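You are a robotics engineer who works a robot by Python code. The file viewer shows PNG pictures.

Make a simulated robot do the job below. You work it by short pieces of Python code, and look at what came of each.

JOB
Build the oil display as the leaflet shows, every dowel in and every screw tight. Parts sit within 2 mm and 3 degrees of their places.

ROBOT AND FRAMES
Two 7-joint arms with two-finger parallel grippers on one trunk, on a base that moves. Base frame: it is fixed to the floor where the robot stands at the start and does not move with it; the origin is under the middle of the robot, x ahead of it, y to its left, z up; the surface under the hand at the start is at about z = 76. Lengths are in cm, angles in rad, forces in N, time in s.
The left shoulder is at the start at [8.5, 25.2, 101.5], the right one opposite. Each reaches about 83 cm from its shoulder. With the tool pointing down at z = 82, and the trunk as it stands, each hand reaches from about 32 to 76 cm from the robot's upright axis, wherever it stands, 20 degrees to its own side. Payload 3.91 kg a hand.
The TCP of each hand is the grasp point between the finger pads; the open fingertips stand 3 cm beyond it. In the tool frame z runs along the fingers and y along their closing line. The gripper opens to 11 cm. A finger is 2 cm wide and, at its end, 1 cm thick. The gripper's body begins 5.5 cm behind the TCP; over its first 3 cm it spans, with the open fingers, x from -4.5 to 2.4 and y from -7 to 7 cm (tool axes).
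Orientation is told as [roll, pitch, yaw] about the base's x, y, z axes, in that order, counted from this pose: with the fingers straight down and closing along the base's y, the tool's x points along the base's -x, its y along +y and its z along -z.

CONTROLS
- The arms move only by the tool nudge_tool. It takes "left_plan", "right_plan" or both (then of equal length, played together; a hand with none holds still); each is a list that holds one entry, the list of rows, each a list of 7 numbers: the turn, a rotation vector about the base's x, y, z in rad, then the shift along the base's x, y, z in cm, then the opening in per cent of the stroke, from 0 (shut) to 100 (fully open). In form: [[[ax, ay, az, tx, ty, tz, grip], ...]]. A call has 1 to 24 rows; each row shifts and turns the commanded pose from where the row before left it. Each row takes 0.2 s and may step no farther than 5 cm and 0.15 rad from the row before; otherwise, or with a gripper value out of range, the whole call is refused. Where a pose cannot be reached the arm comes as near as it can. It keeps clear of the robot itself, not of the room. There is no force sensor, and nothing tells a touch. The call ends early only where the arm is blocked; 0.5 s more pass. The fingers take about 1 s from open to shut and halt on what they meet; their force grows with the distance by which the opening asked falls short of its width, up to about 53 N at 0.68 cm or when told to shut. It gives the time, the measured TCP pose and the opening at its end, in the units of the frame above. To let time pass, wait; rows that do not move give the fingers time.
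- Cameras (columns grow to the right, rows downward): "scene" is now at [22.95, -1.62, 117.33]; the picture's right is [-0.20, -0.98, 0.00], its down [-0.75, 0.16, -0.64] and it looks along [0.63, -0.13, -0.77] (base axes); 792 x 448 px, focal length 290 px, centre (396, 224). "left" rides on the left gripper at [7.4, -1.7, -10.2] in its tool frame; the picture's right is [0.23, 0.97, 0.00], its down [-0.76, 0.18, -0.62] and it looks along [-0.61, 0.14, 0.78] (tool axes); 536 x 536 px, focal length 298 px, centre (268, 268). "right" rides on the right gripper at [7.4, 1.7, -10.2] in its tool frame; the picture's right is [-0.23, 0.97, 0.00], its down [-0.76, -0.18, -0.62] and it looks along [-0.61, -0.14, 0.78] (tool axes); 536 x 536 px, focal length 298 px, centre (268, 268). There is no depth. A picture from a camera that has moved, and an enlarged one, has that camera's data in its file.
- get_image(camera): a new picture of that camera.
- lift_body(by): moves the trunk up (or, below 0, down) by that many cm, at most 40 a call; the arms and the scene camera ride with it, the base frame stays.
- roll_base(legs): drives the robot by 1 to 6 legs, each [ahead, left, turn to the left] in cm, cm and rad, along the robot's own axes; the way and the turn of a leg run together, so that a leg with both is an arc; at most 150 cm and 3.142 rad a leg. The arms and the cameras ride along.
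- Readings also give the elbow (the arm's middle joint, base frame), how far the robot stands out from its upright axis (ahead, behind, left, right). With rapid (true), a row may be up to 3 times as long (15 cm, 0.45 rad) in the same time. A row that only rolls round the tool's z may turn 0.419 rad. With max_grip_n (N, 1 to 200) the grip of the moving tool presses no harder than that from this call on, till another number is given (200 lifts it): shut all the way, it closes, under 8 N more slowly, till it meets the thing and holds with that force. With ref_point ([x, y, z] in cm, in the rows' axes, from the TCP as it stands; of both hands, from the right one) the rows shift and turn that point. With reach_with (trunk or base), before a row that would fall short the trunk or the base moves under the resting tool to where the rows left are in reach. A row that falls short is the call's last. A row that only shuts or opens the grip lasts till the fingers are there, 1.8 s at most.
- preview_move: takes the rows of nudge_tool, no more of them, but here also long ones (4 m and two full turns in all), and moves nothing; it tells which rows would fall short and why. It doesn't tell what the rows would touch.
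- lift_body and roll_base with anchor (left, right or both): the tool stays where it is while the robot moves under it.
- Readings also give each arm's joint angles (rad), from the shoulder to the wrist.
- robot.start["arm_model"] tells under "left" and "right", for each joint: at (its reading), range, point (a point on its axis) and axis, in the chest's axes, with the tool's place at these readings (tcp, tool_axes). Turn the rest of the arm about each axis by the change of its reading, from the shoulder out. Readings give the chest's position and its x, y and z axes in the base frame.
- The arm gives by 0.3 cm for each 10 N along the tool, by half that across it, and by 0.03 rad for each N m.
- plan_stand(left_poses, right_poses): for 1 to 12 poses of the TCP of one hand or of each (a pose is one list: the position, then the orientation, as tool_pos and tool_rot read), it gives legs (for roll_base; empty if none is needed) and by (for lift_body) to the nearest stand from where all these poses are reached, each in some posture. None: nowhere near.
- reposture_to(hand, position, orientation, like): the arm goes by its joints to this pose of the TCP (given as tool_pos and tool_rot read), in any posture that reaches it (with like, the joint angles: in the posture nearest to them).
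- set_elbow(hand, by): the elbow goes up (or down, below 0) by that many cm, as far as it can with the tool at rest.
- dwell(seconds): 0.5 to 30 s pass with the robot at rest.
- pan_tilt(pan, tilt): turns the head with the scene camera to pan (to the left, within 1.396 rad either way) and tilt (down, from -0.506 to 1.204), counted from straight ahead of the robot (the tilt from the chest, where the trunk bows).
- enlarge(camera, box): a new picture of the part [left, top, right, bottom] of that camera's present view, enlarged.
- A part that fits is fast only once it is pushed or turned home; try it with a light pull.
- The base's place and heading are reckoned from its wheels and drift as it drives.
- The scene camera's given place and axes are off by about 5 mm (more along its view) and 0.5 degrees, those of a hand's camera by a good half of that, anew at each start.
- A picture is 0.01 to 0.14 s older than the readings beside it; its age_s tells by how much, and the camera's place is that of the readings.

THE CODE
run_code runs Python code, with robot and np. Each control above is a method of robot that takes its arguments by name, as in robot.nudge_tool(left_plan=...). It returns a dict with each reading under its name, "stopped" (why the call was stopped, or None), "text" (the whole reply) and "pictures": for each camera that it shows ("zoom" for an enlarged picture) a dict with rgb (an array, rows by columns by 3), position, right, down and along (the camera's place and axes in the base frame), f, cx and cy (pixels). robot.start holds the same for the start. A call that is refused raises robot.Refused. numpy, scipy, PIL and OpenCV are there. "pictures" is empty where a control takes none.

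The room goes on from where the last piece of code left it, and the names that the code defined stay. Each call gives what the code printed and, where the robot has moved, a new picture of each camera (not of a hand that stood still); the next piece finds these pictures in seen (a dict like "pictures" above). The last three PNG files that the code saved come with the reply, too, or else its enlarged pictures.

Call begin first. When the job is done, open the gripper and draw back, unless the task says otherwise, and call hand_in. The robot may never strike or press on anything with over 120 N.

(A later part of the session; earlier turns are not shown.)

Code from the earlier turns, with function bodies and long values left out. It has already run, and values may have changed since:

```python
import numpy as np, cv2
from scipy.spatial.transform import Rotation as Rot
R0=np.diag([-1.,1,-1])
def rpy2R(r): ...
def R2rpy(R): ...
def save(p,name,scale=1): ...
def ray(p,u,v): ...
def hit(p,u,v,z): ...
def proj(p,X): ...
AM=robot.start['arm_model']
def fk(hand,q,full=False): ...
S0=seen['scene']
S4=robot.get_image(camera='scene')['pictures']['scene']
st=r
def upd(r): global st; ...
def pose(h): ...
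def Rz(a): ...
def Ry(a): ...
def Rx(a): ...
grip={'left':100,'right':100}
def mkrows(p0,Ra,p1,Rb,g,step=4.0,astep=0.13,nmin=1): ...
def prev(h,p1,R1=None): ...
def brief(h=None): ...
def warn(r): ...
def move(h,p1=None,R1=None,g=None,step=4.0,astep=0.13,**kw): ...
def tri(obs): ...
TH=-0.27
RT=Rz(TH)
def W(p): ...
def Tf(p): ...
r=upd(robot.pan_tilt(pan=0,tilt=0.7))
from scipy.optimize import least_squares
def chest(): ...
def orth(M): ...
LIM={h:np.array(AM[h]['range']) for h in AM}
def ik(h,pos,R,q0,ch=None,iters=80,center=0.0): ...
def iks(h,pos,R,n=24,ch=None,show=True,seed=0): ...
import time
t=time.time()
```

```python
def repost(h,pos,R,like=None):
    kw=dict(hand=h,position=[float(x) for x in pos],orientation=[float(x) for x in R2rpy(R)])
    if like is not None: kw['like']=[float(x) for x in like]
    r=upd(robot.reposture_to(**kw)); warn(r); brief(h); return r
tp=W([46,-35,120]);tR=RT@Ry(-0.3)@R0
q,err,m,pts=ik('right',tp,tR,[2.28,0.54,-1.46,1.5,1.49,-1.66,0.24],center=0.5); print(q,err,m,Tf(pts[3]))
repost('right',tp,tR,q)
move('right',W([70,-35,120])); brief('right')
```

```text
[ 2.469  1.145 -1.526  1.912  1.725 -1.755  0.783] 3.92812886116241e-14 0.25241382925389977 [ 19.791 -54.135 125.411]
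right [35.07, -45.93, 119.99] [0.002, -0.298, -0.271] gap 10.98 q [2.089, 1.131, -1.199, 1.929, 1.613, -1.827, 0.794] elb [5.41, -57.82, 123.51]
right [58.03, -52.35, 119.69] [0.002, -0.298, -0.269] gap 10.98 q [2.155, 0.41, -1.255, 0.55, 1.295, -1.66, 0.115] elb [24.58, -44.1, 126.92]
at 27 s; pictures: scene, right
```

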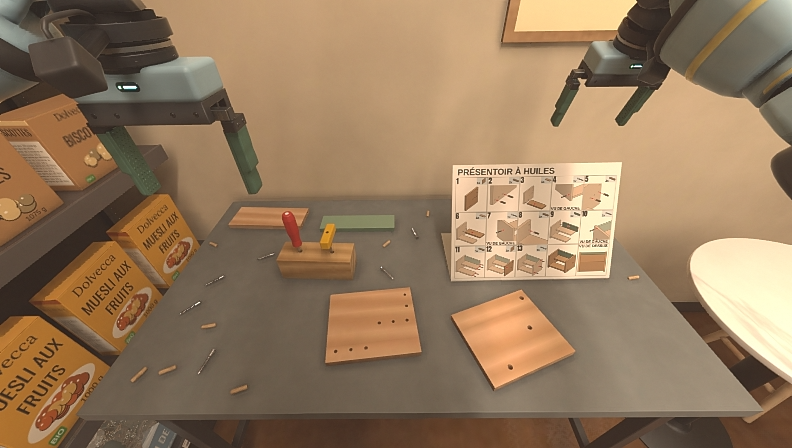

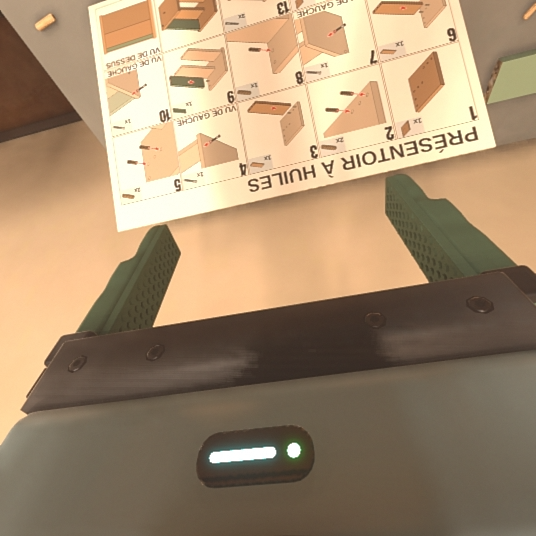

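```python
move('right',W([48,-35,118]),RT@R0); brief('right')
tR=RT@Rz(-1.0)@Ry(-0.35)@R0; tp=W([74,8,110])
print(prev('left',tp,tR))
o=iks('left',tp,tR)
```

```text
right [37.24, -46.87, 118.36] [-0.003, 0.0, -0.27] gap 10.98 q [2.276, 0.986, -1.515, 1.632, 1.794, -1.904, 0.689] elb [9.65, -55.93, 127.06]
left hand would fall short: row 1 (row 1: the arm is stretched; short by 4.0 cm and 0.122 rad; no clear posture reaches the last pose from here; it does with the base 10.0 cm ahead and 0.0 to the left; it does with the tool turned by [-0.244, -0.436, 0.122] rad about the base axes; with reach_with the robot looks for a place from which the rows are in reach)
at 29 s; pictures: scene, right
```

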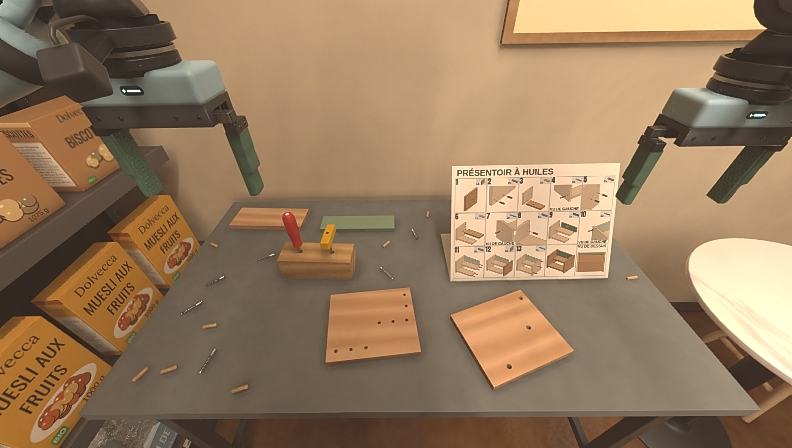

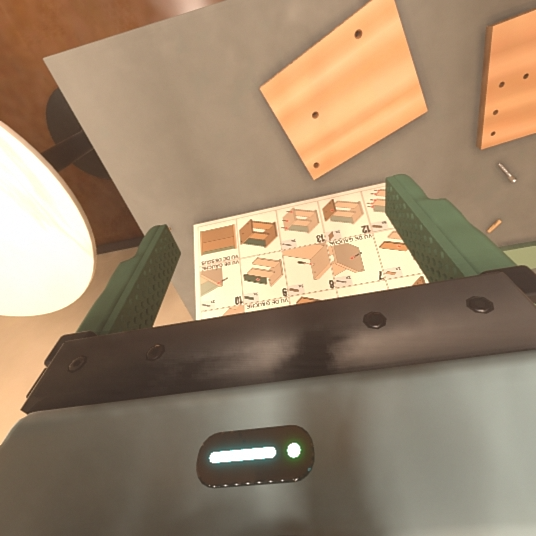

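```python
tp=W([36,-25,112]);tR=RT@Rz(-0.5)@Ry(0.55)@R0
print(prev('right',tp,tR))
o=iks('right',tp,tR)
tp=W([42,-30,112]);tR=RT@Rz(2.2)@Ry(0.0)@R0
print(prev('right',tp,tR))
o=iks('right',tp,tR)
```

```text
every row is in reach
[-0.55  2.19  0.99  1.93  2.45 -1.57  1.31] marg 0.37 elbowT [ 22. -51. 131.] wristT [ 45. -30. 128.]
[-0.46  2.23  0.87  1.93 -0.65  1.52 -1.89] marg 0.34 elbowT [ 22. -50. 133.] wristT [ 45. -30. 128.]
[ 2.27  1.02 -1.73  1.93 -0.81  1.71 -1.68] marg 0.30 elbowT [ 23. -52. 126.] wristT [ 45. -30. 128.]
[ 2.23  1.02 -1.69  1.93  2.32 -1.72  1.48] marg 0.28 elbowT [ 24. -52. 125.] wristT [ 45. -30. 128.]
every row is in reach
[-0.36  2.18  0.87  2.01  2.   -1.43 -1.35] marg 0.39 elbowT [ 20. -51. 134.] wristT [ 42. -30. 131.]
[-0.32  2.2   0.82  2.01 -1.12  1.4   1.78] marg 0.37 elbowT [ 20. -51. 135.] wristT [ 42. -30. 131.]
[ 2.36  1.07 -1.74  2.01 -1.29  1.68  1.88] marg 0.33 elbowT [ 22. -53. 127.] wristT [ 42. -30. 131.]
[ 2.35  1.07 -1.72  2.01  1.85 -1.69 -1.26] marg 0.32 elbowT [ 22. -53. 127.] wristT [ 42. -30. 131.]
at 29 s; pictures: scene
```

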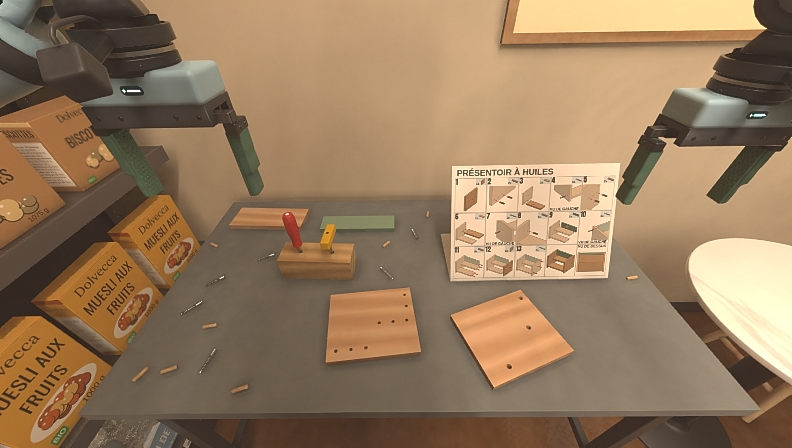

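```python
move('right',W([42,-36,114]),RT@Rz(2.2)@R0); brief('right')
```

```text
right [30.66, -45.58, 113.95] [0.0, 0.002, 1.928] gap 10.98 q [2.051, 1.176, -1.3, 1.953, 1.768, -1.909, -1.381] elb [4.52, -58.12, 122.29]
at 33 s; pictures: scene, right
```

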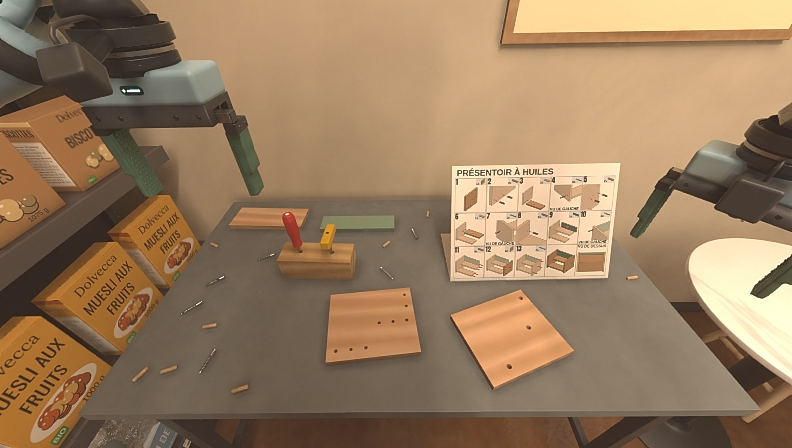

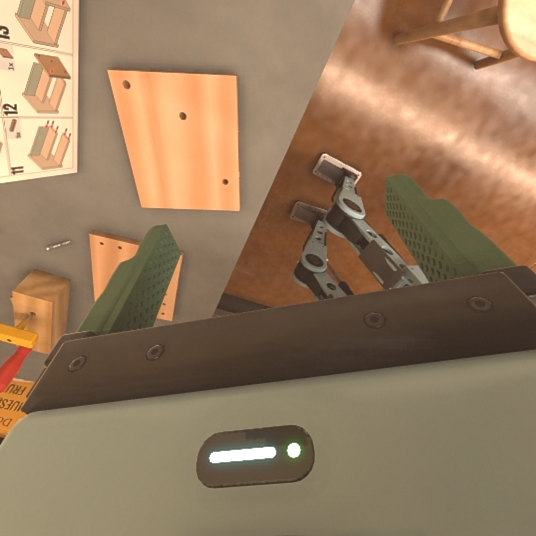

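```python
pA=seen['right']
print('stool',Tf(hit(pA,398,42,0)),Tf(hit(pA,474,68,0)),'feet',Tf(hit(pA,322,155,0)),Tf(hit(pA,362,172,0)),Tf(hit(pA,295,203,0)))
tR=RT@Rz(2.0)@Ry(-0.6)@R0
print(prev('right',W([38,-34,108]),tR))
move('right',W([38,-34,108]),tR); brief('right'); print(st['text'])
```

```text
stool [  3.929 -57.144   0.   ] [-24.959 -61.527   0.   ] feet [  9.047 -14.991   0.   ] [-10.048 -15.384   0.   ] [9.808 8.531 0.   ]
every row is in reach
right [27.55, -43.16, 108.01] [0.0, -0.608, 1.725] gap 10.98 q [1.782, 1.351, -1.251, 1.892, 2.196, -1.644, -1.379] elb [-0.7, -58.79, 118.33]
time: 34.6
left_tool_pos: [50.14, 9.62, 122.08]
left_tool_rot: [-0.002, 0.001, -0.271]
left_finger_gap: 11.01
left_joint angles: [2.201, 0.731, -1.251, 1.705, 1.862, -2.023, 1.075]
left_elbow: [41.29, 35.79, 126.66]
right_tool_pos: [27.55, -43.16, 108.01]
right_tool_rot: [0.0, -0.608, 1.725]
right_finger_gap: 10.98
right_joint angles: [1.782, 1.351, -1.251, 1.892, 2.196, -1.644, -1.379]
right_elbow: [-0.7, -58.79, 118.33]
right joints allow a turn about the tool's z of: [4.363, -1.571]
trunk travel left (down, up): [-44.4, 7.0]
robot x, y, heading: [0.26, -0.16, -0.27]
stands out: [50.8, 28.0, 52.8, 63.9]
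chest position: [2.75, -0.76, 119.72]
chest axes: [[0.9002, -0.2486, -0.3574], [0.2663, 0.9639, 0.0001], [0.3445, -0.0953, 0.934]]
head pan, tilt: [0.0, 0.7]
at 35 s; pictures: scene, right
```

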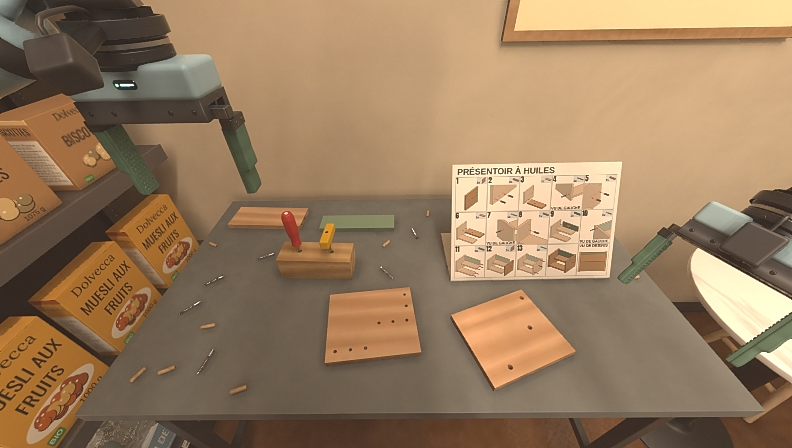

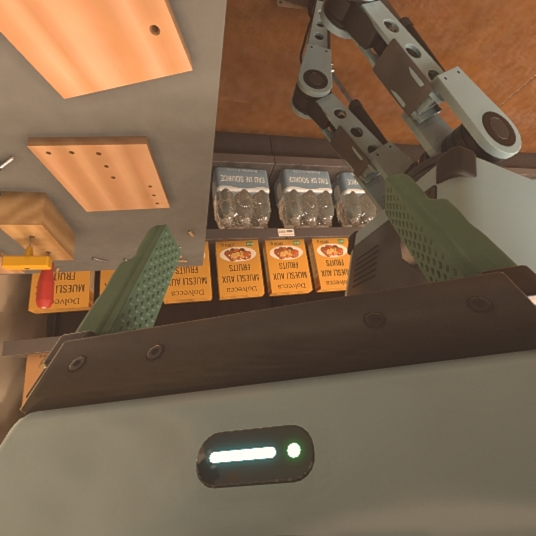

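```python
move('right',W([44,-35,116]),RT@R0); brief('right')
r=upd(robot.roll_base(legs=[[15,0,0]])); warn(r); print(r['robot x, y, heading'])
print(prev('right',W([82,-35,116]),RT@Ry(-0.1)@R0))
print(prev('right',W([80,-35,116]),RT@Ry(0.0)@R0))
print(prev('left',W([82,10,106]),RT@Rz(-1.2)@Ry(-0.35)@R0))
```

```text
right [33.09, -45.23, 116.04] [0.002, 0.003, -0.264] gap 10.98 q [2.224, 1.093, -1.407, 1.845, 1.819, -1.927, 0.803] elb [7.25, -57.34, 123.6]
[14.81, -4.08, -0.271]
every row is in reach
every row is in reach
every row is in reach
at 39 s; pictures: scene, right, left
```

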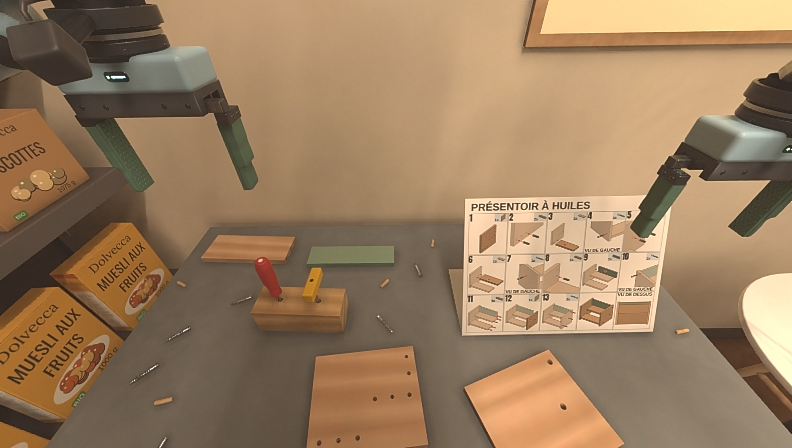

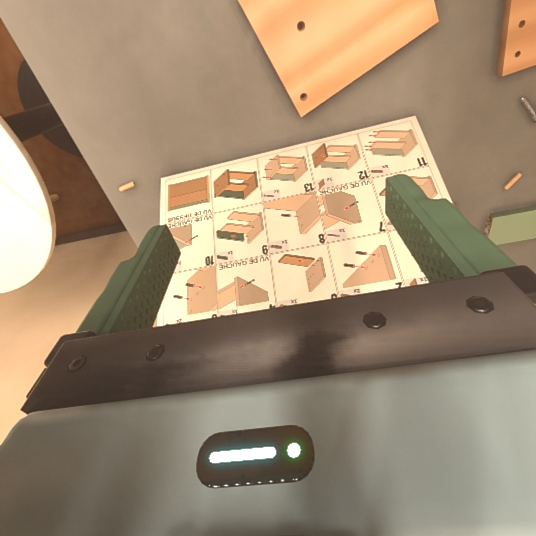

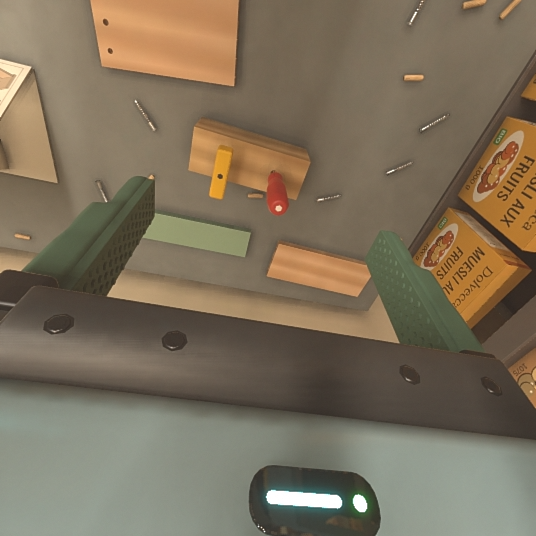

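```python
LA=seen['left']; SA=seen['scene']
move('left',W([82,10,108]),RT@Rz(-1.2)@Ry(-0.35)@R0); brief('left')
```

```text
left [80.81, -12.23, 108.17] [-0.001, -0.357, -1.474] gap 11.01 q [2.049, 0.3, -1.408, 0.962, 1.707, -1.456, -0.534] elb [59.83, 17.21, 120.32]
at 42 s; pictures: scene, right, left
```

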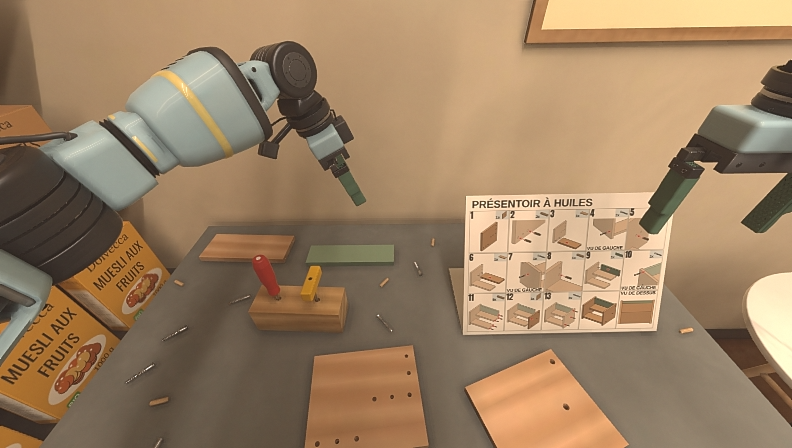

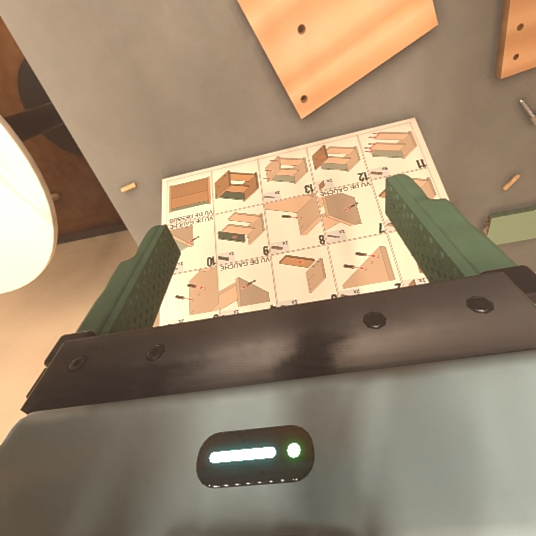

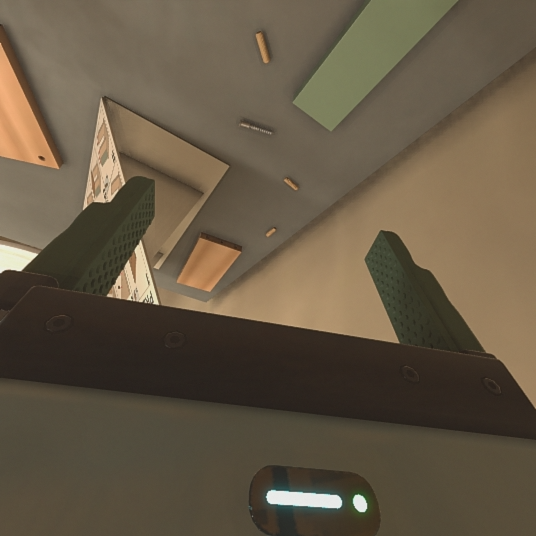

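```python
LB=seen['left']; SB=seen['scene']
def zoom(cam,box=None,c=None,w=None,name=None):
    if box is None:
        H,Wd=(448,792) if cam=='scene' else (536,536)
        hh=w*H/Wd
        l=min(max(c[0]-w/2,0),Wd-w); t=min(max(c[1]-hh/2,0),H-hh)
        box=[l,t,l+w,t+hh]
    p=robot.enlarge(camera=cam,box=[int(round(x)) for x in box])['pictures']['zoom']
    if name: save(p,name)
    return p
Z1=zoom('left',[130,150,310,330],name='a.png')
for n,uv in dict(standFL=(104,97),standBL=(229,165),standBR=(160,269)).items(): print(n,Tf(hit(LB,*uv,76)).round(1))
for n,uv in dict(s1=(203,233),s2=(242,247),s3=(210,292),s4=(177,282),r1=(293,102),r2=(331,131)).items(): print(n,Tf(hit(LB,*uv,77.6)).round(1))
for n,uv in dict(d1=(262,48),d2=(291,184),d3=(271,232),sc=(257,128)).items(): print(n,Tf(hit(LB,*uv,76.4)).round(1))
print('wall',Tf(hit(LB,300,232,76)),Tf(hit(LB,536,50,76)))
for n,uv in dict(d=(254,196),d2=(414,77),sc1=(328,198),sc2=(400,167),sc3=(434,122),sc4=(146,115),d3=(22,236)).items(): print(n,Tf(hit(LA,*uv,76.4)).round(1))
for n,uv in dict(a=(279,244),b=(267,276),c=(359,297),r1=(251,232),r2=(247,257),A1=(235,86),A2=(101,66)).items(): print(n,Tf(hit(LA,*uv,77.6)).round(1))
```

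```text
standFL [ 66.7 -13.7  76. ]
standBL [ 85.8 -13.5  76. ]
standBR [ 86.5 -55.8  76. ]
s1 [ 89.  -31.2  77.6]
s2 [ 97.9 -30.3  77.6]
s3 [101.6 -56.   77.6]
s4 [ 91.9 -56.7  77.6]
r1 [87.5  1.6 77.6]
r2 [94.1  1.5 77.6]
d1 [81.3  3.9 76.4]
d2 [ 96.1 -10.2  76.4]
d3 [100.7 -23.2  76.4]
sc [86.  -4.9 76.4]
wall [105.662 -19.781  76.   ] [105.85   20.799  76.   ]
d [79.8 24.1 76.4]
d2 [54.2 44.9 76.4]
sc1 [76.8 38.8 76.4]
sc2 [67.8 49.8 76.4]
sc3 [59.3 51.7 76.4]
sc4 [69.5  3.3 76.4]
d3 [100.6 -23.8  76.4]
a [89.  31.7 77.6]
b [98.5 31.1 77.6]
c [99.9 55.3 77.6]
r1 [87.4 25.1 77.6]
r2 [94.1 25.5 77.6]
A1 [61.7 17.5 77.6]
A2 [63.7 -2.9 77.6]
at 42 s; pictures: a.png
```

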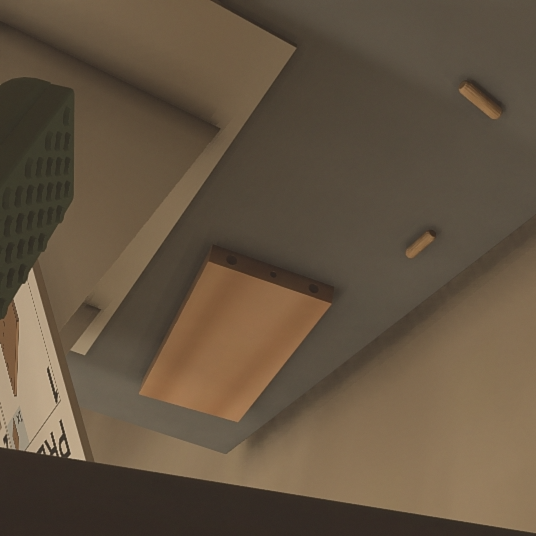

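```python
def camR(p): return orth(np.array([p['right'],p['down'],p['along']]).T)
def rel(h,p):
    tp,tR=pose(h); return tR.T@(p['position']-tp), tR.T@camR(p)
a,b=rel('left',LB); print(a,b.T)
r=move('left',W([60,14,108]),RT@R0); brief('left'); print(r['pictures'].keys())
t=time.time()
for i in range(2):
    r=robot.get_image(camera='left'); p=r['pictures']['left']; print(list(r.keys())); upd(r); a,b=rel('left',p); print(a,b.T.ravel(),p['position'])
print(time.time()-t)
r=move('right',W([54,-22,104]),RT@R0); brief('right')
p=robot.get_image(camera='right')['pictures']['right']; a,b=rel('right',p); print(a,b.T.ravel())
t=time.time(); z=zoom('left',c=(200,100),w=90); print(time.time()-t, {k:v for k,v in z.items() if k!='rgb'})
```

```text
[  7.499  -1.658 -10.394] [[ 0.228  0.974 -0.001]
 [-0.762  0.178 -0.622]
 [-0.606  0.142  0.783]]
left [61.81, -2.26, 107.89] [0.004, 0.003, -0.262] gap 11.01 q [2.189, 0.635, -1.56, 1.901, 1.787, -1.653, 1.281] elb [58.24, 28.08, 124.01]
dict_keys([])
['stopped', 'text', 'taken', 'pictures']
[  7.463  -1.703 -10.355] [ 0.227  0.974  0.    -0.762  0.177 -0.623 -0.607  0.141  0.782] [ 54.18  -2.02 118.26]
['stopped', 'text', 'taken', 'pictures']
[  7.463  -1.703 -10.355] [ 0.227  0.974  0.    -0.762  0.177 -0.623 -0.607  0.141  0.782] [ 54.18  -2.02 118.26]
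1.374882459640503
right [46.21, -35.48, 103.71] [-0.002, 0.001, -0.274] gap 10.98 q [2.051, 0.944, -1.492, 2.22, 1.7, -1.658, 1.288] elb [27.53, -59.61, 119.76]
[  7.464   1.738 -10.296] [-0.228  0.974 -0.002 -0.761 -0.179 -0.623 -0.607 -0.141  0.782]
0.8758149147033691 {'position': array([ 54.33,  -1.95, 118.33]), 'right': array([0.037, 0.999, 0.006]), 'down': array([ 0.783, -0.033,  0.621]), 'along': array([ 0.621, -0.018, -0.784]), 'f': 1774.1, 'cx': 673.0, 'cy': 1268.5, 'age_s': 0.044}
at 46 s; pictures: scene, right, left, 075_zoom.png
```

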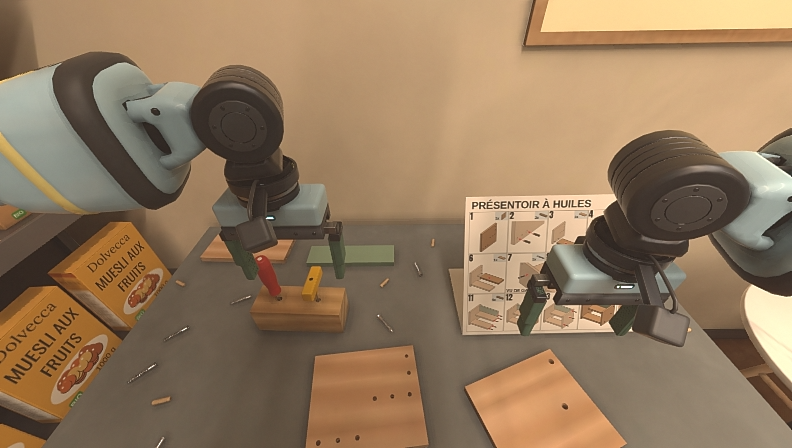

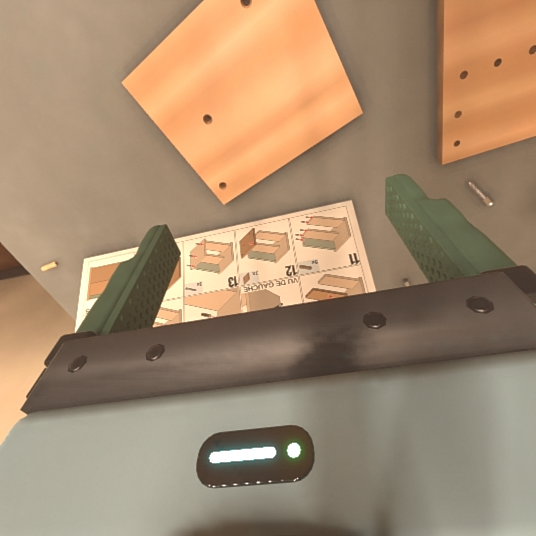

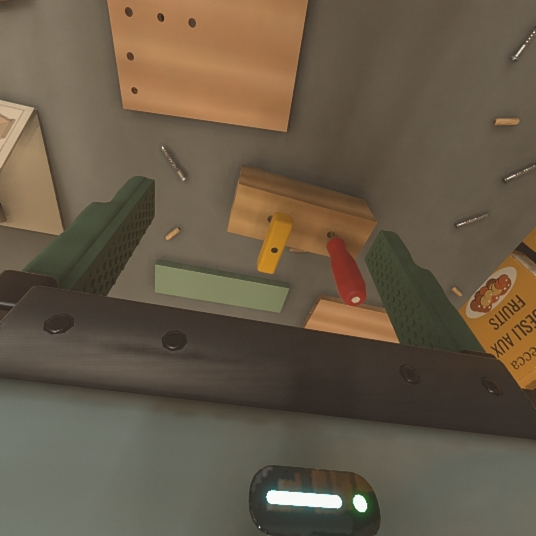

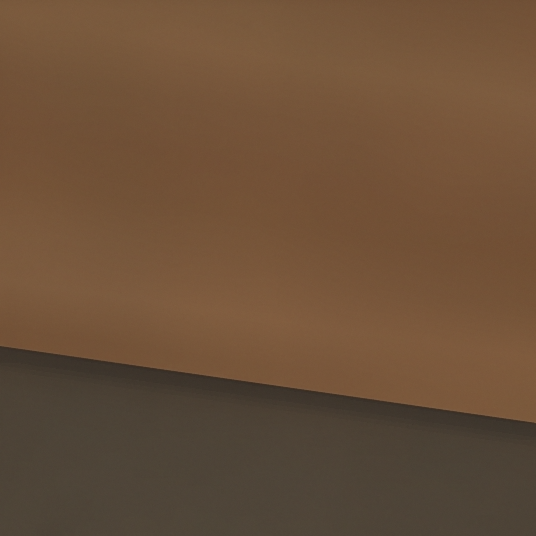

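```python
r=upd(robot.roll_base(legs=[[-10,0,0]])); warn(r); print(r['robot x, y, heading'])
move('right',W([44,-30,104]),RT@R0)
r=upd(robot.lift_body(by=-8)); warn(r); print(r['chest position'])
r=upd(robot.pan_tilt(pan=0.1,tilt=0.8))
move('left',W([50,10,102]),RT@R0); brief()
```

```text
[4.47, -1.39, -0.266]
[10.17, -2.96, 110.01]
left [50.9, -3.71, 101.99] [0.007, 0.005, -0.272] gap 11.01 q [2.101, 0.476, -1.211, 1.888, 1.695, -1.916, 1.433] elb [51.9, 25.02, 110.42]
right [34.36, -40.46, 96.18] [0.001, 0.002, -0.271] gap 10.98 q [1.642, 1.112, -0.829, 2.274, 1.63, -1.944, 1.103] elb [12.77, -60.11, 103.56]
at 52 s; pictures: scene, right, left
```

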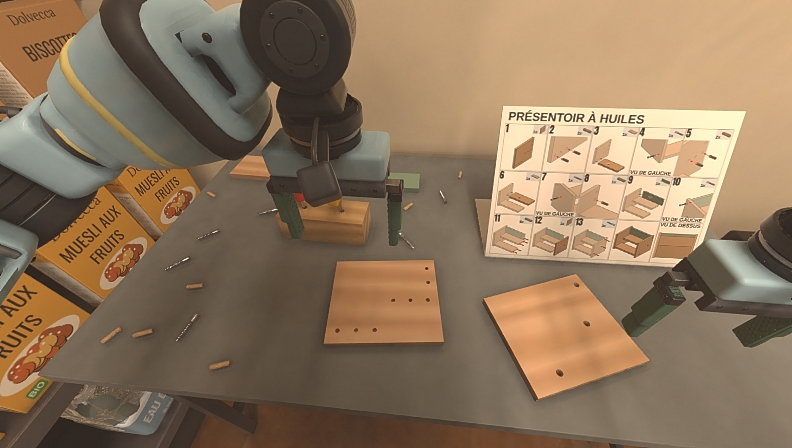

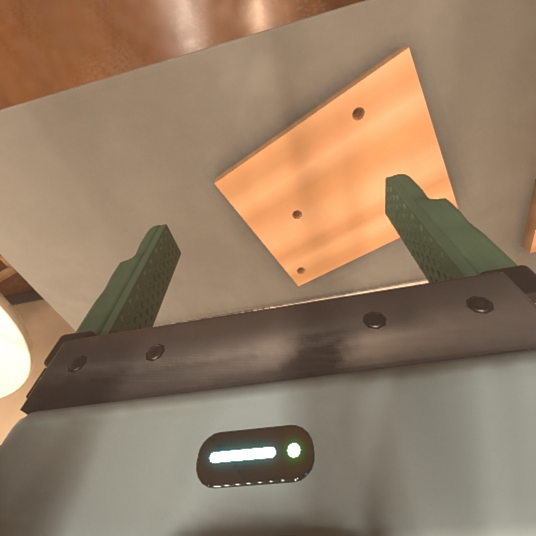

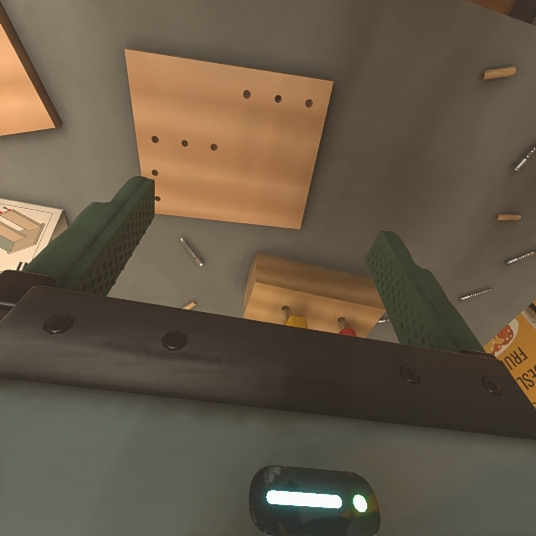

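```python
L=seen['left']
HA=np.array([hit(L,u,v,77.6) for u,v in [(309,103),(278,99),(247,94),(213,147),(184,143),(155,139),(155,172),(156,198)]])
print(Tf(HA))
def img(cam): return robot.get_image(camera=cam)['pictures'][cam]
def zoom_pts(cam,P,p=None,margin=14,name=None,minw=None):
    if p is None:p=img(cam)
    uv=np.atleast_2d(proj(p,P)); lo=uv.min(0)-margin; hi=uv.max(0)+margin
    H,Wd=p['rgb'].shape[:2]
    w=max(hi[0]-lo[0],(hi[1]-lo[1])*Wd/H,minw or Wd/6); w=min(w,Wd)
    return zoom(cam,c=(lo+hi)/2,w=w,name=name)
def find_hole(p,X,rad=0.4,search=0.7,dbg=None,n=np.array([0,0,1.])):
    uv=proj(p,X); dist=(np.array(X)-p['position'])@p['along']; s=p['f']/dist
    R=int((rad+search)*s)+3; u0,v0=int(uv[0]),int(uv[1]); H,Wd=p['rgb'].shape[:2]
    if not(0<u0<Wd and 0<v0<H): return None
    l,t=max(u0-R,0),max(v0-R,0); sub=p['rgb'][t:v0+R,l:u0+R,0].astype(np.float32)
    k=max(1,int(round(30/(rad*s)))); 
    sub=cv2.GaussianBlur(sub,(0,0),0.7); sub=cv2.resize(sub,None,fx=k,fy=k,interpolation=cv2.INTER_CUBIC)
    bg=np.percentile(sub,70); best=None
    m=(sub<bg*0.80).astype(np.uint8)
    cs,_=cv2.findContours(m,cv2.RETR_EXTERNAL,cv2.CHAIN_APPROX_NONE)
    A0=np.pi*(rad*s*k)**2*abs(ray(p,*uv)@n)/ (ray(p,*uv)@p['along'])
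    for c in cs:
        if len(c)<12: continue
        a=cv2.contourArea(c)
        if not 0.45*A0<a<1.9*A0: continue
        e=cv2.fitEllipse(c); ae=np.pi*e[1][0]*e[1][1]/4
        if abs(ae/a-1)>0.06: continue
        x,y,w,h=cv2.boundingRect(c)
        if x==0 or y==0 or x+w==m.shape[1] or y+h==m.shape[0]: continue
        cc=np.array([(e[0][0]+.5)/k+l,(e[0][1]+.5)/k+t]); d=np.linalg.norm(cc-uv)
        if best is None or d<best[0]: best=(d,cc,max(e[1])/k/s,a/A0)
    if best is None: return None
    if dbg is not None: cv2.drawMarker(dbg,tuple(int(x) for x in best[1]),(0,255,0),cv2.MARKER_CROSS,8)
    return best[1:]
for cam,nm in(('left','a.png'),('scene','b.png')):
    z=zoom_pts(cam,HA); d=z['rgb'].copy()
    for X in HA: print(cam,find_hole(z,X,dbg=d,search=1.0))
    save(d,nm)
```

```text
[[47.287 13.907 77.6  ]
 [47.665 10.686 77.6  ]
 [47.95   7.498 77.6  ]
 [53.945  4.736 77.6  ]
 [54.248  1.533 77.6  ]
 [54.547 -1.617 77.6  ]
 [58.361 -1.618 77.6  ]
 [61.734 -1.497 77.6  ]]
left (array([494.688, 142.787]), np.float64(0.8978810861367754), np.float64(0.9645701781087194))
left (array([404.042, 129.395]), np.float64(0.8381214056031748), np.float64(0.845819005951419))
left (array([311.75 , 115.797]), np.float64(0.9074247825767311), np.float64(0.9678258065913207))
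left (array([214.687, 271.464]), np.float64(0.8508792552125892), np.float64(0.9806603139289528))
left (array([128.957, 260.231]), np.float64(0.8165892842544188), np.float64(0.8491714548590568))
left (array([ 41.612, 248.792]), np.float64(0.9054716177010841), np.float64(0.983667041304896))
left (array([ 41.1  , 347.041]), np.float64(0.8755948302403371), np.float64(0.9807855654686426))
left None
scene (array([187.735, 384.856]), np.float64(0.8188528464777957), np.float64(0.935776196780344))
scene (array([281.02 , 383.322]), np.float64(0.7483688557956356), np.float64(0.8203594779243168))
scene (array([374.378, 382.   ]), np.float64(0.7945458052205969), np.float64(0.9584577409734164))
scene (array([467.317, 234.018]), np.float64(0.7809372868505896), np.float64(0.9590508102098679))
scene (array([553.766, 232.636]), np.float64(0.7336986002478109), np.float64(0.8326533686189067))
scene (array([640.468, 231.417]), np.float64(0.7964679909723688), np.float64(0.9661586150437146))
scene (array([642.266, 143.448]), np.float64(0.7910252511915387), np.float64(0.9637783802996968))
scene (array([635.06,  73.81]), np.float64(0.7310330990005457), np.float64(0.8203429048044587))
at 52 s; pictures: a.png, b.png
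```

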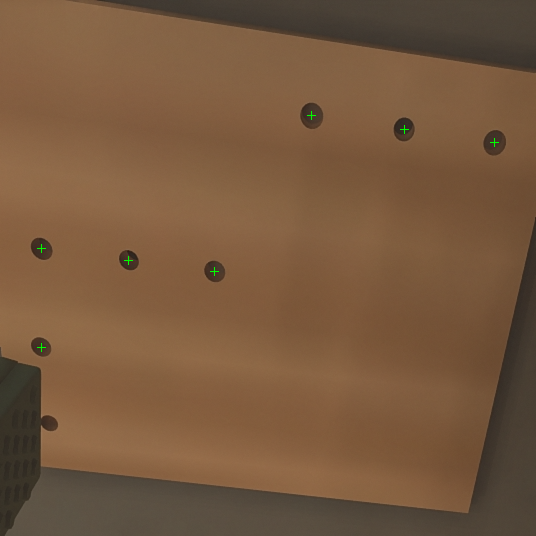

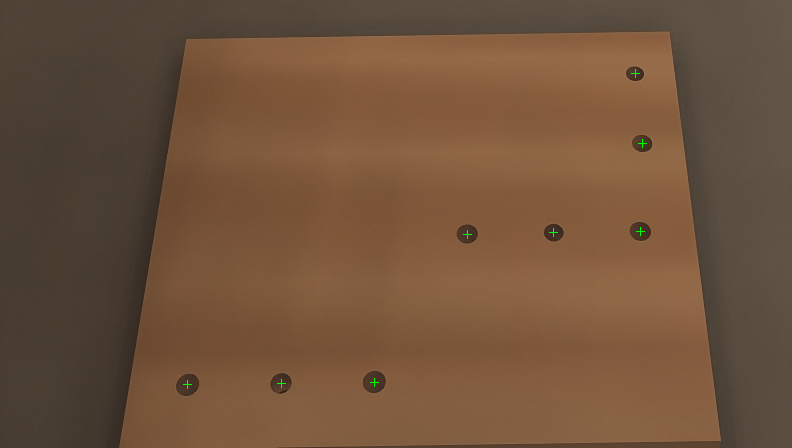

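```python
CAL=[]
def calshot(cam):
    p=img(cam); uv=proj(p,HA); H,Wd=p['rgb'].shape[:2]
    ok=(uv[:,0]>8)&(uv[:,0]<Wd-8)&(uv[:,1]>8)&(uv[:,1]<(H-8 if cam=='scene' else 300))
    if ok.sum()<2: print('none'); return
    z=zoom_pts(cam,HA[ok],p=p); obs={}
    for i,X in enumerate(HA):
        f=find_hole(z,X,search=0.9)
        if f is not None and 0.72<f[2]<1.15: obs[i]=f[0]
    CAL.append(dict(cam=cam,p={k:v for k,v in z.items() if k!='rgb'},obs=obs,st=st)); return len(obs)
def look(h,target,yaw,tilt,dist,ang=0.35):
    # tool pose whose camera sees target at 'ang' rad from the tool axis, dist from the camera
    R=RT@Rz(yaw)@Ry(tilt)@R0
    cam=np.array([7.4,-1.7 if h=='left' else 1.7,-10.2]); d=np.array([-np.sin(ang),0,np.cos(ang)])
    return np.array(target)-R@(cam+d*dist),R
ctr=HA[:7].mean(0)
calshot('left'); calshot('scene')
LOG=[]
for yaw,tilt,dist,ang in [(0,0,30,.3),(0,-0.3,27,.3),(-0.7,0,30,.3),(-1.4,0,28,.3),(-1.4,-0.4,30,.3),(-2.0,0.2,32,.3),(-0.6,0.35,30,.35),(0.6,0.2,30,.3),(0.9,0,26,.25),(0,0.3,24,.3),(0,0,38,.3)]:
    p,R=look('left',ctr,yaw,tilt,dist,ang); t=prev('left',p,R)
    if 'every' not in t: print('skip',yaw,tilt,t[:120]); continue
    move('left',p,R); q,Rq=pose('left')
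    print(Tf(p).round(1),'err',(q-p).round(2),Rot.from_matrix(Rq@R.T).as_rotvec().round(3),'n',calshot('left'),'elb',Tf(st['left_elbow']).round(0))
save(img('left'),'a.png')
```

```text
[50.5  6.7 96.1] err [-0.13 -0.11 -0.03] [-0.005 -0.004 -0.001] n 8 elb [ 44.  36. 110.]
[46.8  6.7 92.3] err [-0.03 -0.04  0.12] [-0.005  0.    -0.   ] n 8 elb [ 43.  37. 109.]
[52.   7.3 96.1] err [0.1  0.18 0.01] [ 0.003 -0.002 -0.003] n 8 elb [ 44.  37. 111.]
[53.5  6.2 94.1] err [-0.14 -0.17 -0.07] [0.002 0.001 0.004] n 7 elb [ 44.  35. 110.]
[52.2 13.7 94. ] err [ 0.12  0.19 -0.02] [-0.005 -0.003 -0.   ] n 8 elb [ 37.  48. 106.]
[52.7  2.5 98. ] err [-0.11 -0.26 -0.08] [ 0.005 -0.005  0.001] n 8 elb [ 45.  29. 115.]
[55.8  4.5 95.5] err [0.23 0.1  0.03] [-0.002 -0.004  0.004] n 8 elb [ 45.  27. 116.]
[52.9  7.7 96. ] err [-0.19  0.04  0.12] [-0.     0.001 -0.006] n 8 elb [ 42.  37. 119.]
[51.3  6.8 92.6] err [ 0.09  0.1  -0.2 ] [-0.005 -0.001 -0.001] n 8 elb [ 42.  35. 121.]
[56.1  6.7 89.7] err [-0.01 -0.17  0.22] [0.002 0.    0.003] n 7 elb [ 45.  32. 114.]
[ 48.2   6.7 103.7] err [ 0.12 -0.02 -0.11] [-0.002  0.001  0.004] n 8 elb [ 40.  37. 124.]
at 71 s; pictures: scene, left, a.png
```

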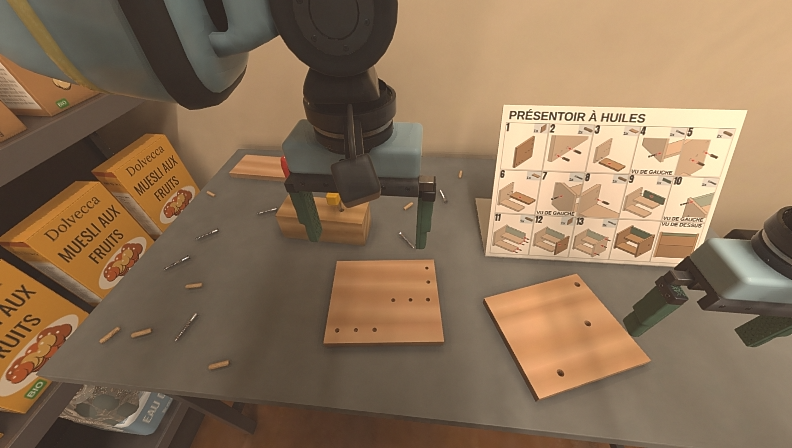

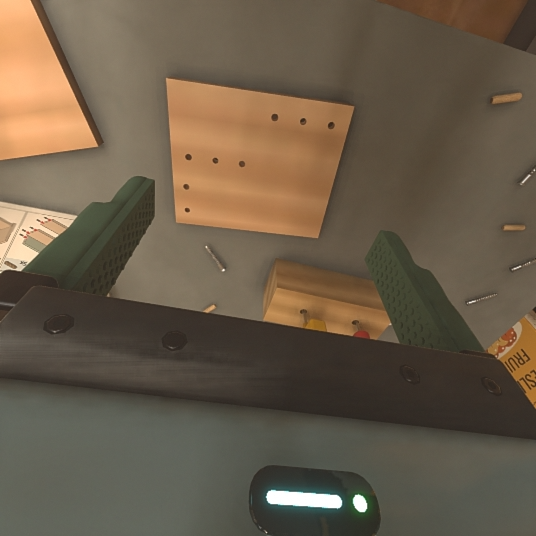

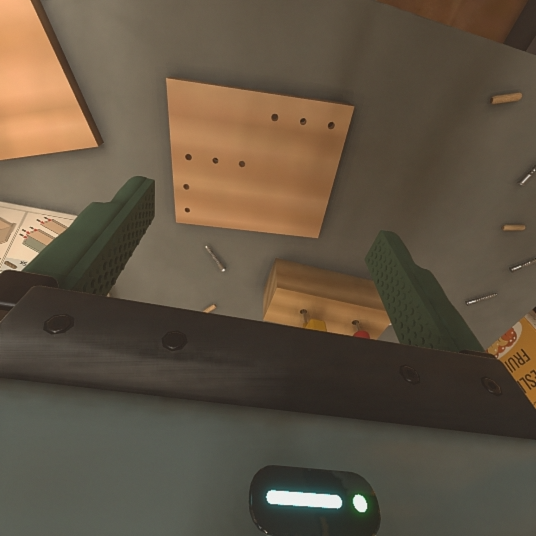

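```python
cmd={}
def sync(h=None):
    for k in([h] if h else['left','right']): cmd[k]=pose(k)
sync()
def prev(h,p1,R1=None):
    p0,Ra=cmd[h]
    if R1 is None:R1=Ra
    rv=Rot.from_matrix(R1@Ra.T).as_rotvec()
    return robot.preview_move(**{h+'_plan':[[list(map(float,list(rv)+list(np.array(p1)-p0)+[grip[h]]))]]})['text']
class Short(Exception): pass
def play(h,rows,endpose,ok_short=False,**kw):
    for i in range(0,len(rows),24):
        r=upd(robot.nudge_tool(**{h+'_plan':[rows[i:i+24]]},**kw)); warn(r)
        if r['stopped'] or 'out of reach' in r['text']:
            sync(h)
            if ok_short: return r
            raise Short(r['text'])
    cmd[h]=endpose
    return r
def move(h,p1=None,R1=None,g=None,step=4.0,astep=0.13,ok_short=False,**kw):
    p0,Ra=cmd[h]
    if p1 is None:p1=p0
    if R1 is None:R1=Ra
    if g is not None: grip[h]=g
    rows=mkrows(p0,Ra,p1,R1,grip[h],step,astep)
    return play(h,rows,(np.array(p1,float),R1),ok_short,**kw)
def err(h):
    q,Rq=pose(h); return Tf(q-cmd[h][0]).round(2),Tf(Rot.from_matrix(Rq@cmd[h][1].T).as_rotvec()).round(3)
def repost(h,pos,R,like=None):
    kw=dict(hand=h,position=[float(x) for x in pos],orientation=[float(x) for x in R2rpy(R)])
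    if like is not None: kw['like']=[float(x) for x in like]
    r=upd(robot.reposture_to(**kw)); warn(r); brief(h); sync(h); return r
move('left',W([46,32,104]),RT@R0)
for pan,tilt in [(0.1,0.8),(-0.4,0.6),(0.7,0.6),(0.2,0.35),(0.15,1.05),(-0.5,1.0),(0.8,1.0)]:
    upd(robot.pan_tilt(pan=pan,tilt=tilt)); print(pan,tilt,calshot('scene'))
upd(robot.pan_tilt(pan=0.05,tilt=0.8))
move('right',W([48,-5,102]),RT@R0)
for yaw,tilt,dist,ang in [(0,0,30,.3),(0,-0.3,27,.3),(0.7,0,30,.3),(1.4,0,28,.3),(1.4,-0.4,30,.3),(2.0,0.2,32,.3),(0.6,0.35,30,.35),(-0.6,0.2,30,.3),(-0.6,0,26,.25),(0,0.3,24,.3),(0,0,38,.3)]:
    p,R=look('right',ctr,yaw,tilt,dist,ang); t=prev('right',p,R)
    if 'every' not in t: print('skip',yaw,tilt,t[:120]); continue
    move('right',p,R)
    print(Tf(p).round(1),'err',err('right'),'n',calshot('right'),'elb',Tf(st['right_elbow']).round(0))
```

```text
0.1 0.8 8
-0.4 0.6 5
0.7 0.6 5
none
0.2 0.35 None
0.15 1.05 8
-0.5 1.0 8
0.8 1.0 8
[50.5  3.3 96.1] err (array([0.21, 0.01, 0.09]), array([-0.002,  0.001, -0.002])) n 8 elb [ 46. -27. 112.]
[46.8  3.3 92.3] err (array([ 0.01, -0.11,  0.13]), array([ 0.005, -0.   ,  0.   ])) n 8 elb [ 46. -27. 112.]
[52.   2.8 96.1] err (array([-0.04, -0.12, -0.03]), array([0.005, 0.007, 0.003])) n 8 elb [ 46. -28. 112.]
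[53.5  3.9 94.1] err (array([ 0.01, -0.22, -0.2 ]), array([ 0.004,  0.004, -0.001])) n 8 elb [ 46. -26. 111.]
[52.2 -3.7 94. ] err (array([ 0.15, -0.12, -0.03]), array([-0.002, -0.002,  0.001])) n 8 elb [ 42. -40. 107.]
[52.7  7.6 98. ] err (array([ 0.07, -0.3 , -0.05]), array([ 0.002,  0.003, -0.003])) n 8 elb [ 45. -19. 114.]
[55.8  5.6 95.5] err (array([-0.07, -0.25, -0.31]), array([ 0.002, -0.001, -0.   ])) n 8 elb [ 45. -17. 113.]
[52.9  2.4 96. ] err (array([-0.08, -0.2 , -0.25]), array([-0.   , -0.002, -0.004])) n 8 elb [ 45. -28. 116.]
[51.8  3.1 92.6] err (array([-0.06, -0.11, -0.18]), array([-0.   ,  0.001,  0.003])) n 7 elb [ 45. -27. 116.]
[56.1  3.3 89.7] err (array([-0.19, -0.16, -0.32]), array([ 0.005,  0.002, -0.004])) n 8 elb [ 46. -23. 110.]
[ 48.2   3.3 103.7] err (array([ 0.14, -0.16, -0.14]), array([-0.003,  0.   , -0.005])) n 8 elb [ 44. -27. 121.]
at 104 s; pictures: scene, right, left, 195_zoom.png, 199_zoom.png, 203_zoom.png
```

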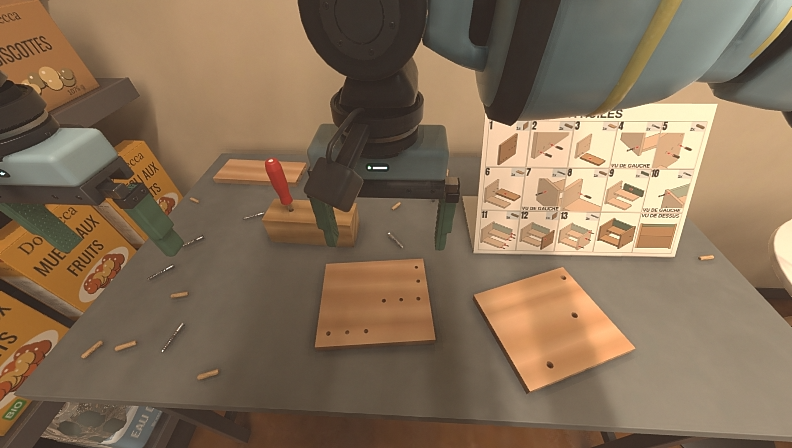

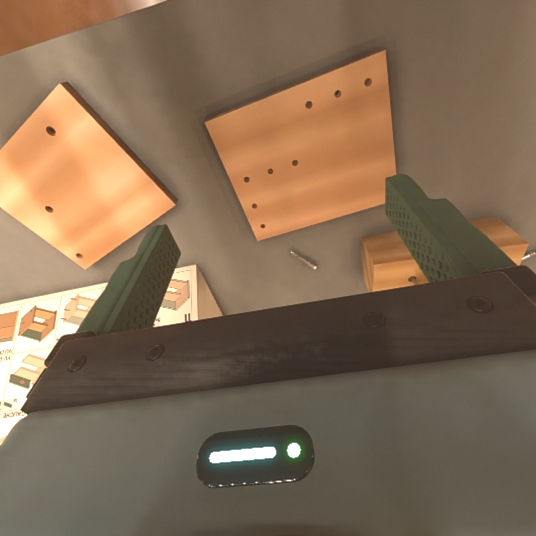

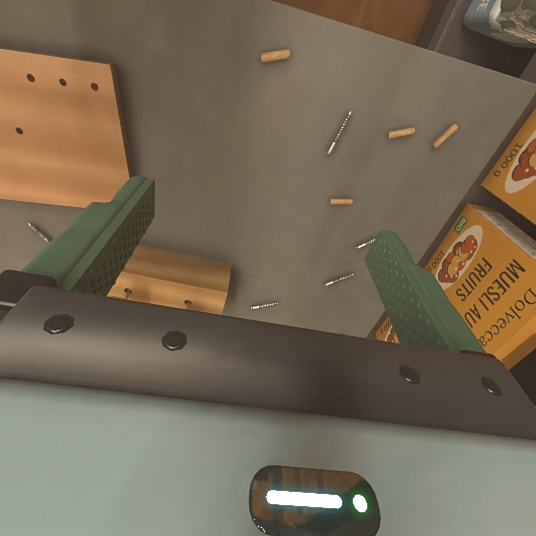

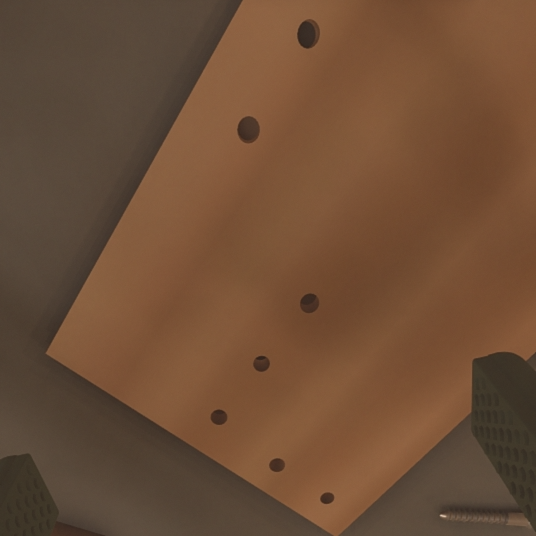

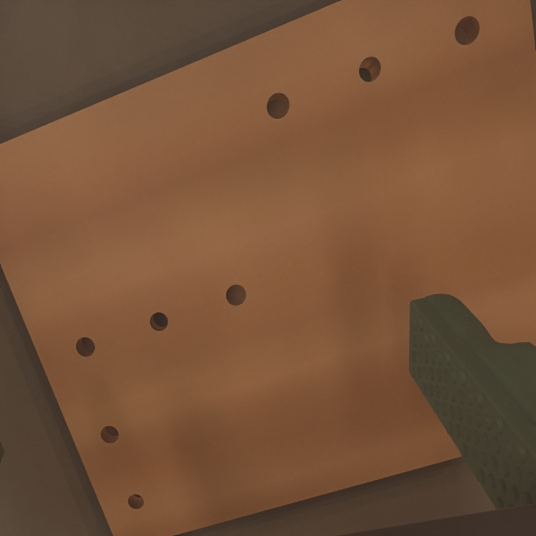

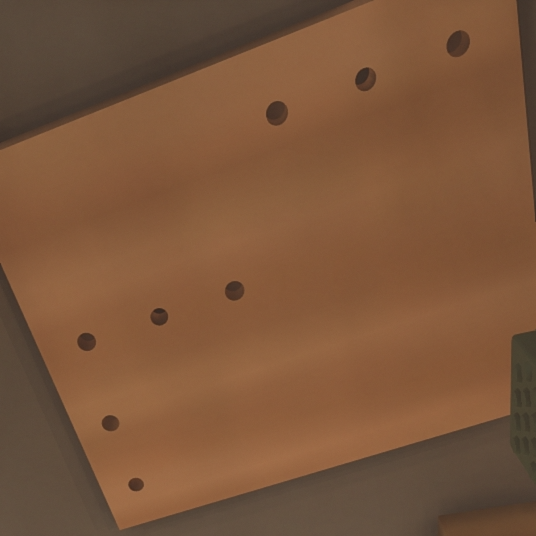

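```python
cams=['left','right','scene']
def corr(p,x):
    R=camR(p); Rn=R@Rot.from_rotvec(x[3:6]).as_matrix()
    q=dict(p); q['position']=np.array(p['position'])+R@x[:3]; q['right'],q['down'],q['along']=Rn.T; return q
def BA(pershot):
    def res(x):
        P=np.c_[x[18:34].reshape(8,2),np.full(8,x[34])]; out=[]
        for k,c in enumerate(CAL):
            o=x[6*cams.index(c['cam']):][:6].copy()
            if pershot:
                e=x[35+6*k:41+6*k]; o=o+e*np.array([.04]*3+[.0012]*3); out.append(e)
            p=corr(c['p'],o); I=list(c['obs'])
            d=(P[I]-p['position'])@p['along']
            out.append(((proj(p,P[I])-np.array([c['obs'][i] for i in I]))*(d/p['f'])[:,None]/(0.008 if pershot else 0.05)).ravel())
        out.append(x[:18]/np.array(([.3]*3+[.006]*3)*2+[.6]*3+[.01]*3))
        return np.concatenate(out)
    x0=np.r_[np.zeros(18),HA[:,:2].ravel(),77.6,np.zeros(6*len(CAL) if pershot else 0)]
    s=least_squares(res,x0,loss='soft_l1'); return s
s0=BA(False); print(s0.x[:18].reshape(3,6).round(4),s0.x[34],np.std(s0.fun)*0.05)
s=BA(True); x=s.x; print(x[:18].reshape(3,6).round(4),x[34],np.std(s.fun)); 
cov=np.linalg.inv(s.jac.T@s.jac); print(np.sqrt(np.diag(cov))[:18].reshape(3,6).round(4),np.sqrt(cov[34,34]))
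print(x[35:].reshape(-1,6).std(0))
HA=np.c_[x[18:34].reshape(8,2),np.full(8,x[34])]; print(Tf(HA)); print(np.linalg.norm(np.diff(HA,axis=0),axis=1))
OFF={c:x[6*i:6*i+6] for i,c in enumerate(cams)}
```

```text
[[-0.525 -0.126  0.182  0.002  0.014 -0.002]
 [-0.729  0.126 -0.496 -0.005  0.011  0.004]
 [-0.206  0.508 -0.164  0.013 -0.006  0.011]] 77.61686856347647 0.0609225382293777
[[-0.271 -0.172  0.25   0.001  0.007 -0.004]
 [-0.338  0.284 -0.439  0.    -0.    -0.001]
 [-0.161  0.223  0.028  0.007 -0.006  0.012]] 77.61833357895817 0.539707292197452
[[0.033 0.05  0.063 0.001 0.001 0.001]
 [0.037 0.051 0.061 0.001 0.001 0.001]
 [0.051 0.067 0.089 0.001 0.001 0.001]] 0.0658388510397079
[1.198 0.91  1.287 0.501 0.711 0.536]
[[47.268 13.78  77.618]
 [47.616 10.589 77.618]
 [47.957  7.4   77.618]
 [53.883  4.812 77.618]
 [54.228  1.625 77.618]
 [54.571 -1.567 77.618]
 [58.405 -1.558 77.618]
 [61.692 -1.202 77.618]]
[3.21  3.207 6.467 3.205 3.211 3.834 3.306]
at 104 s; pictures: none, as the robot has not moved
```

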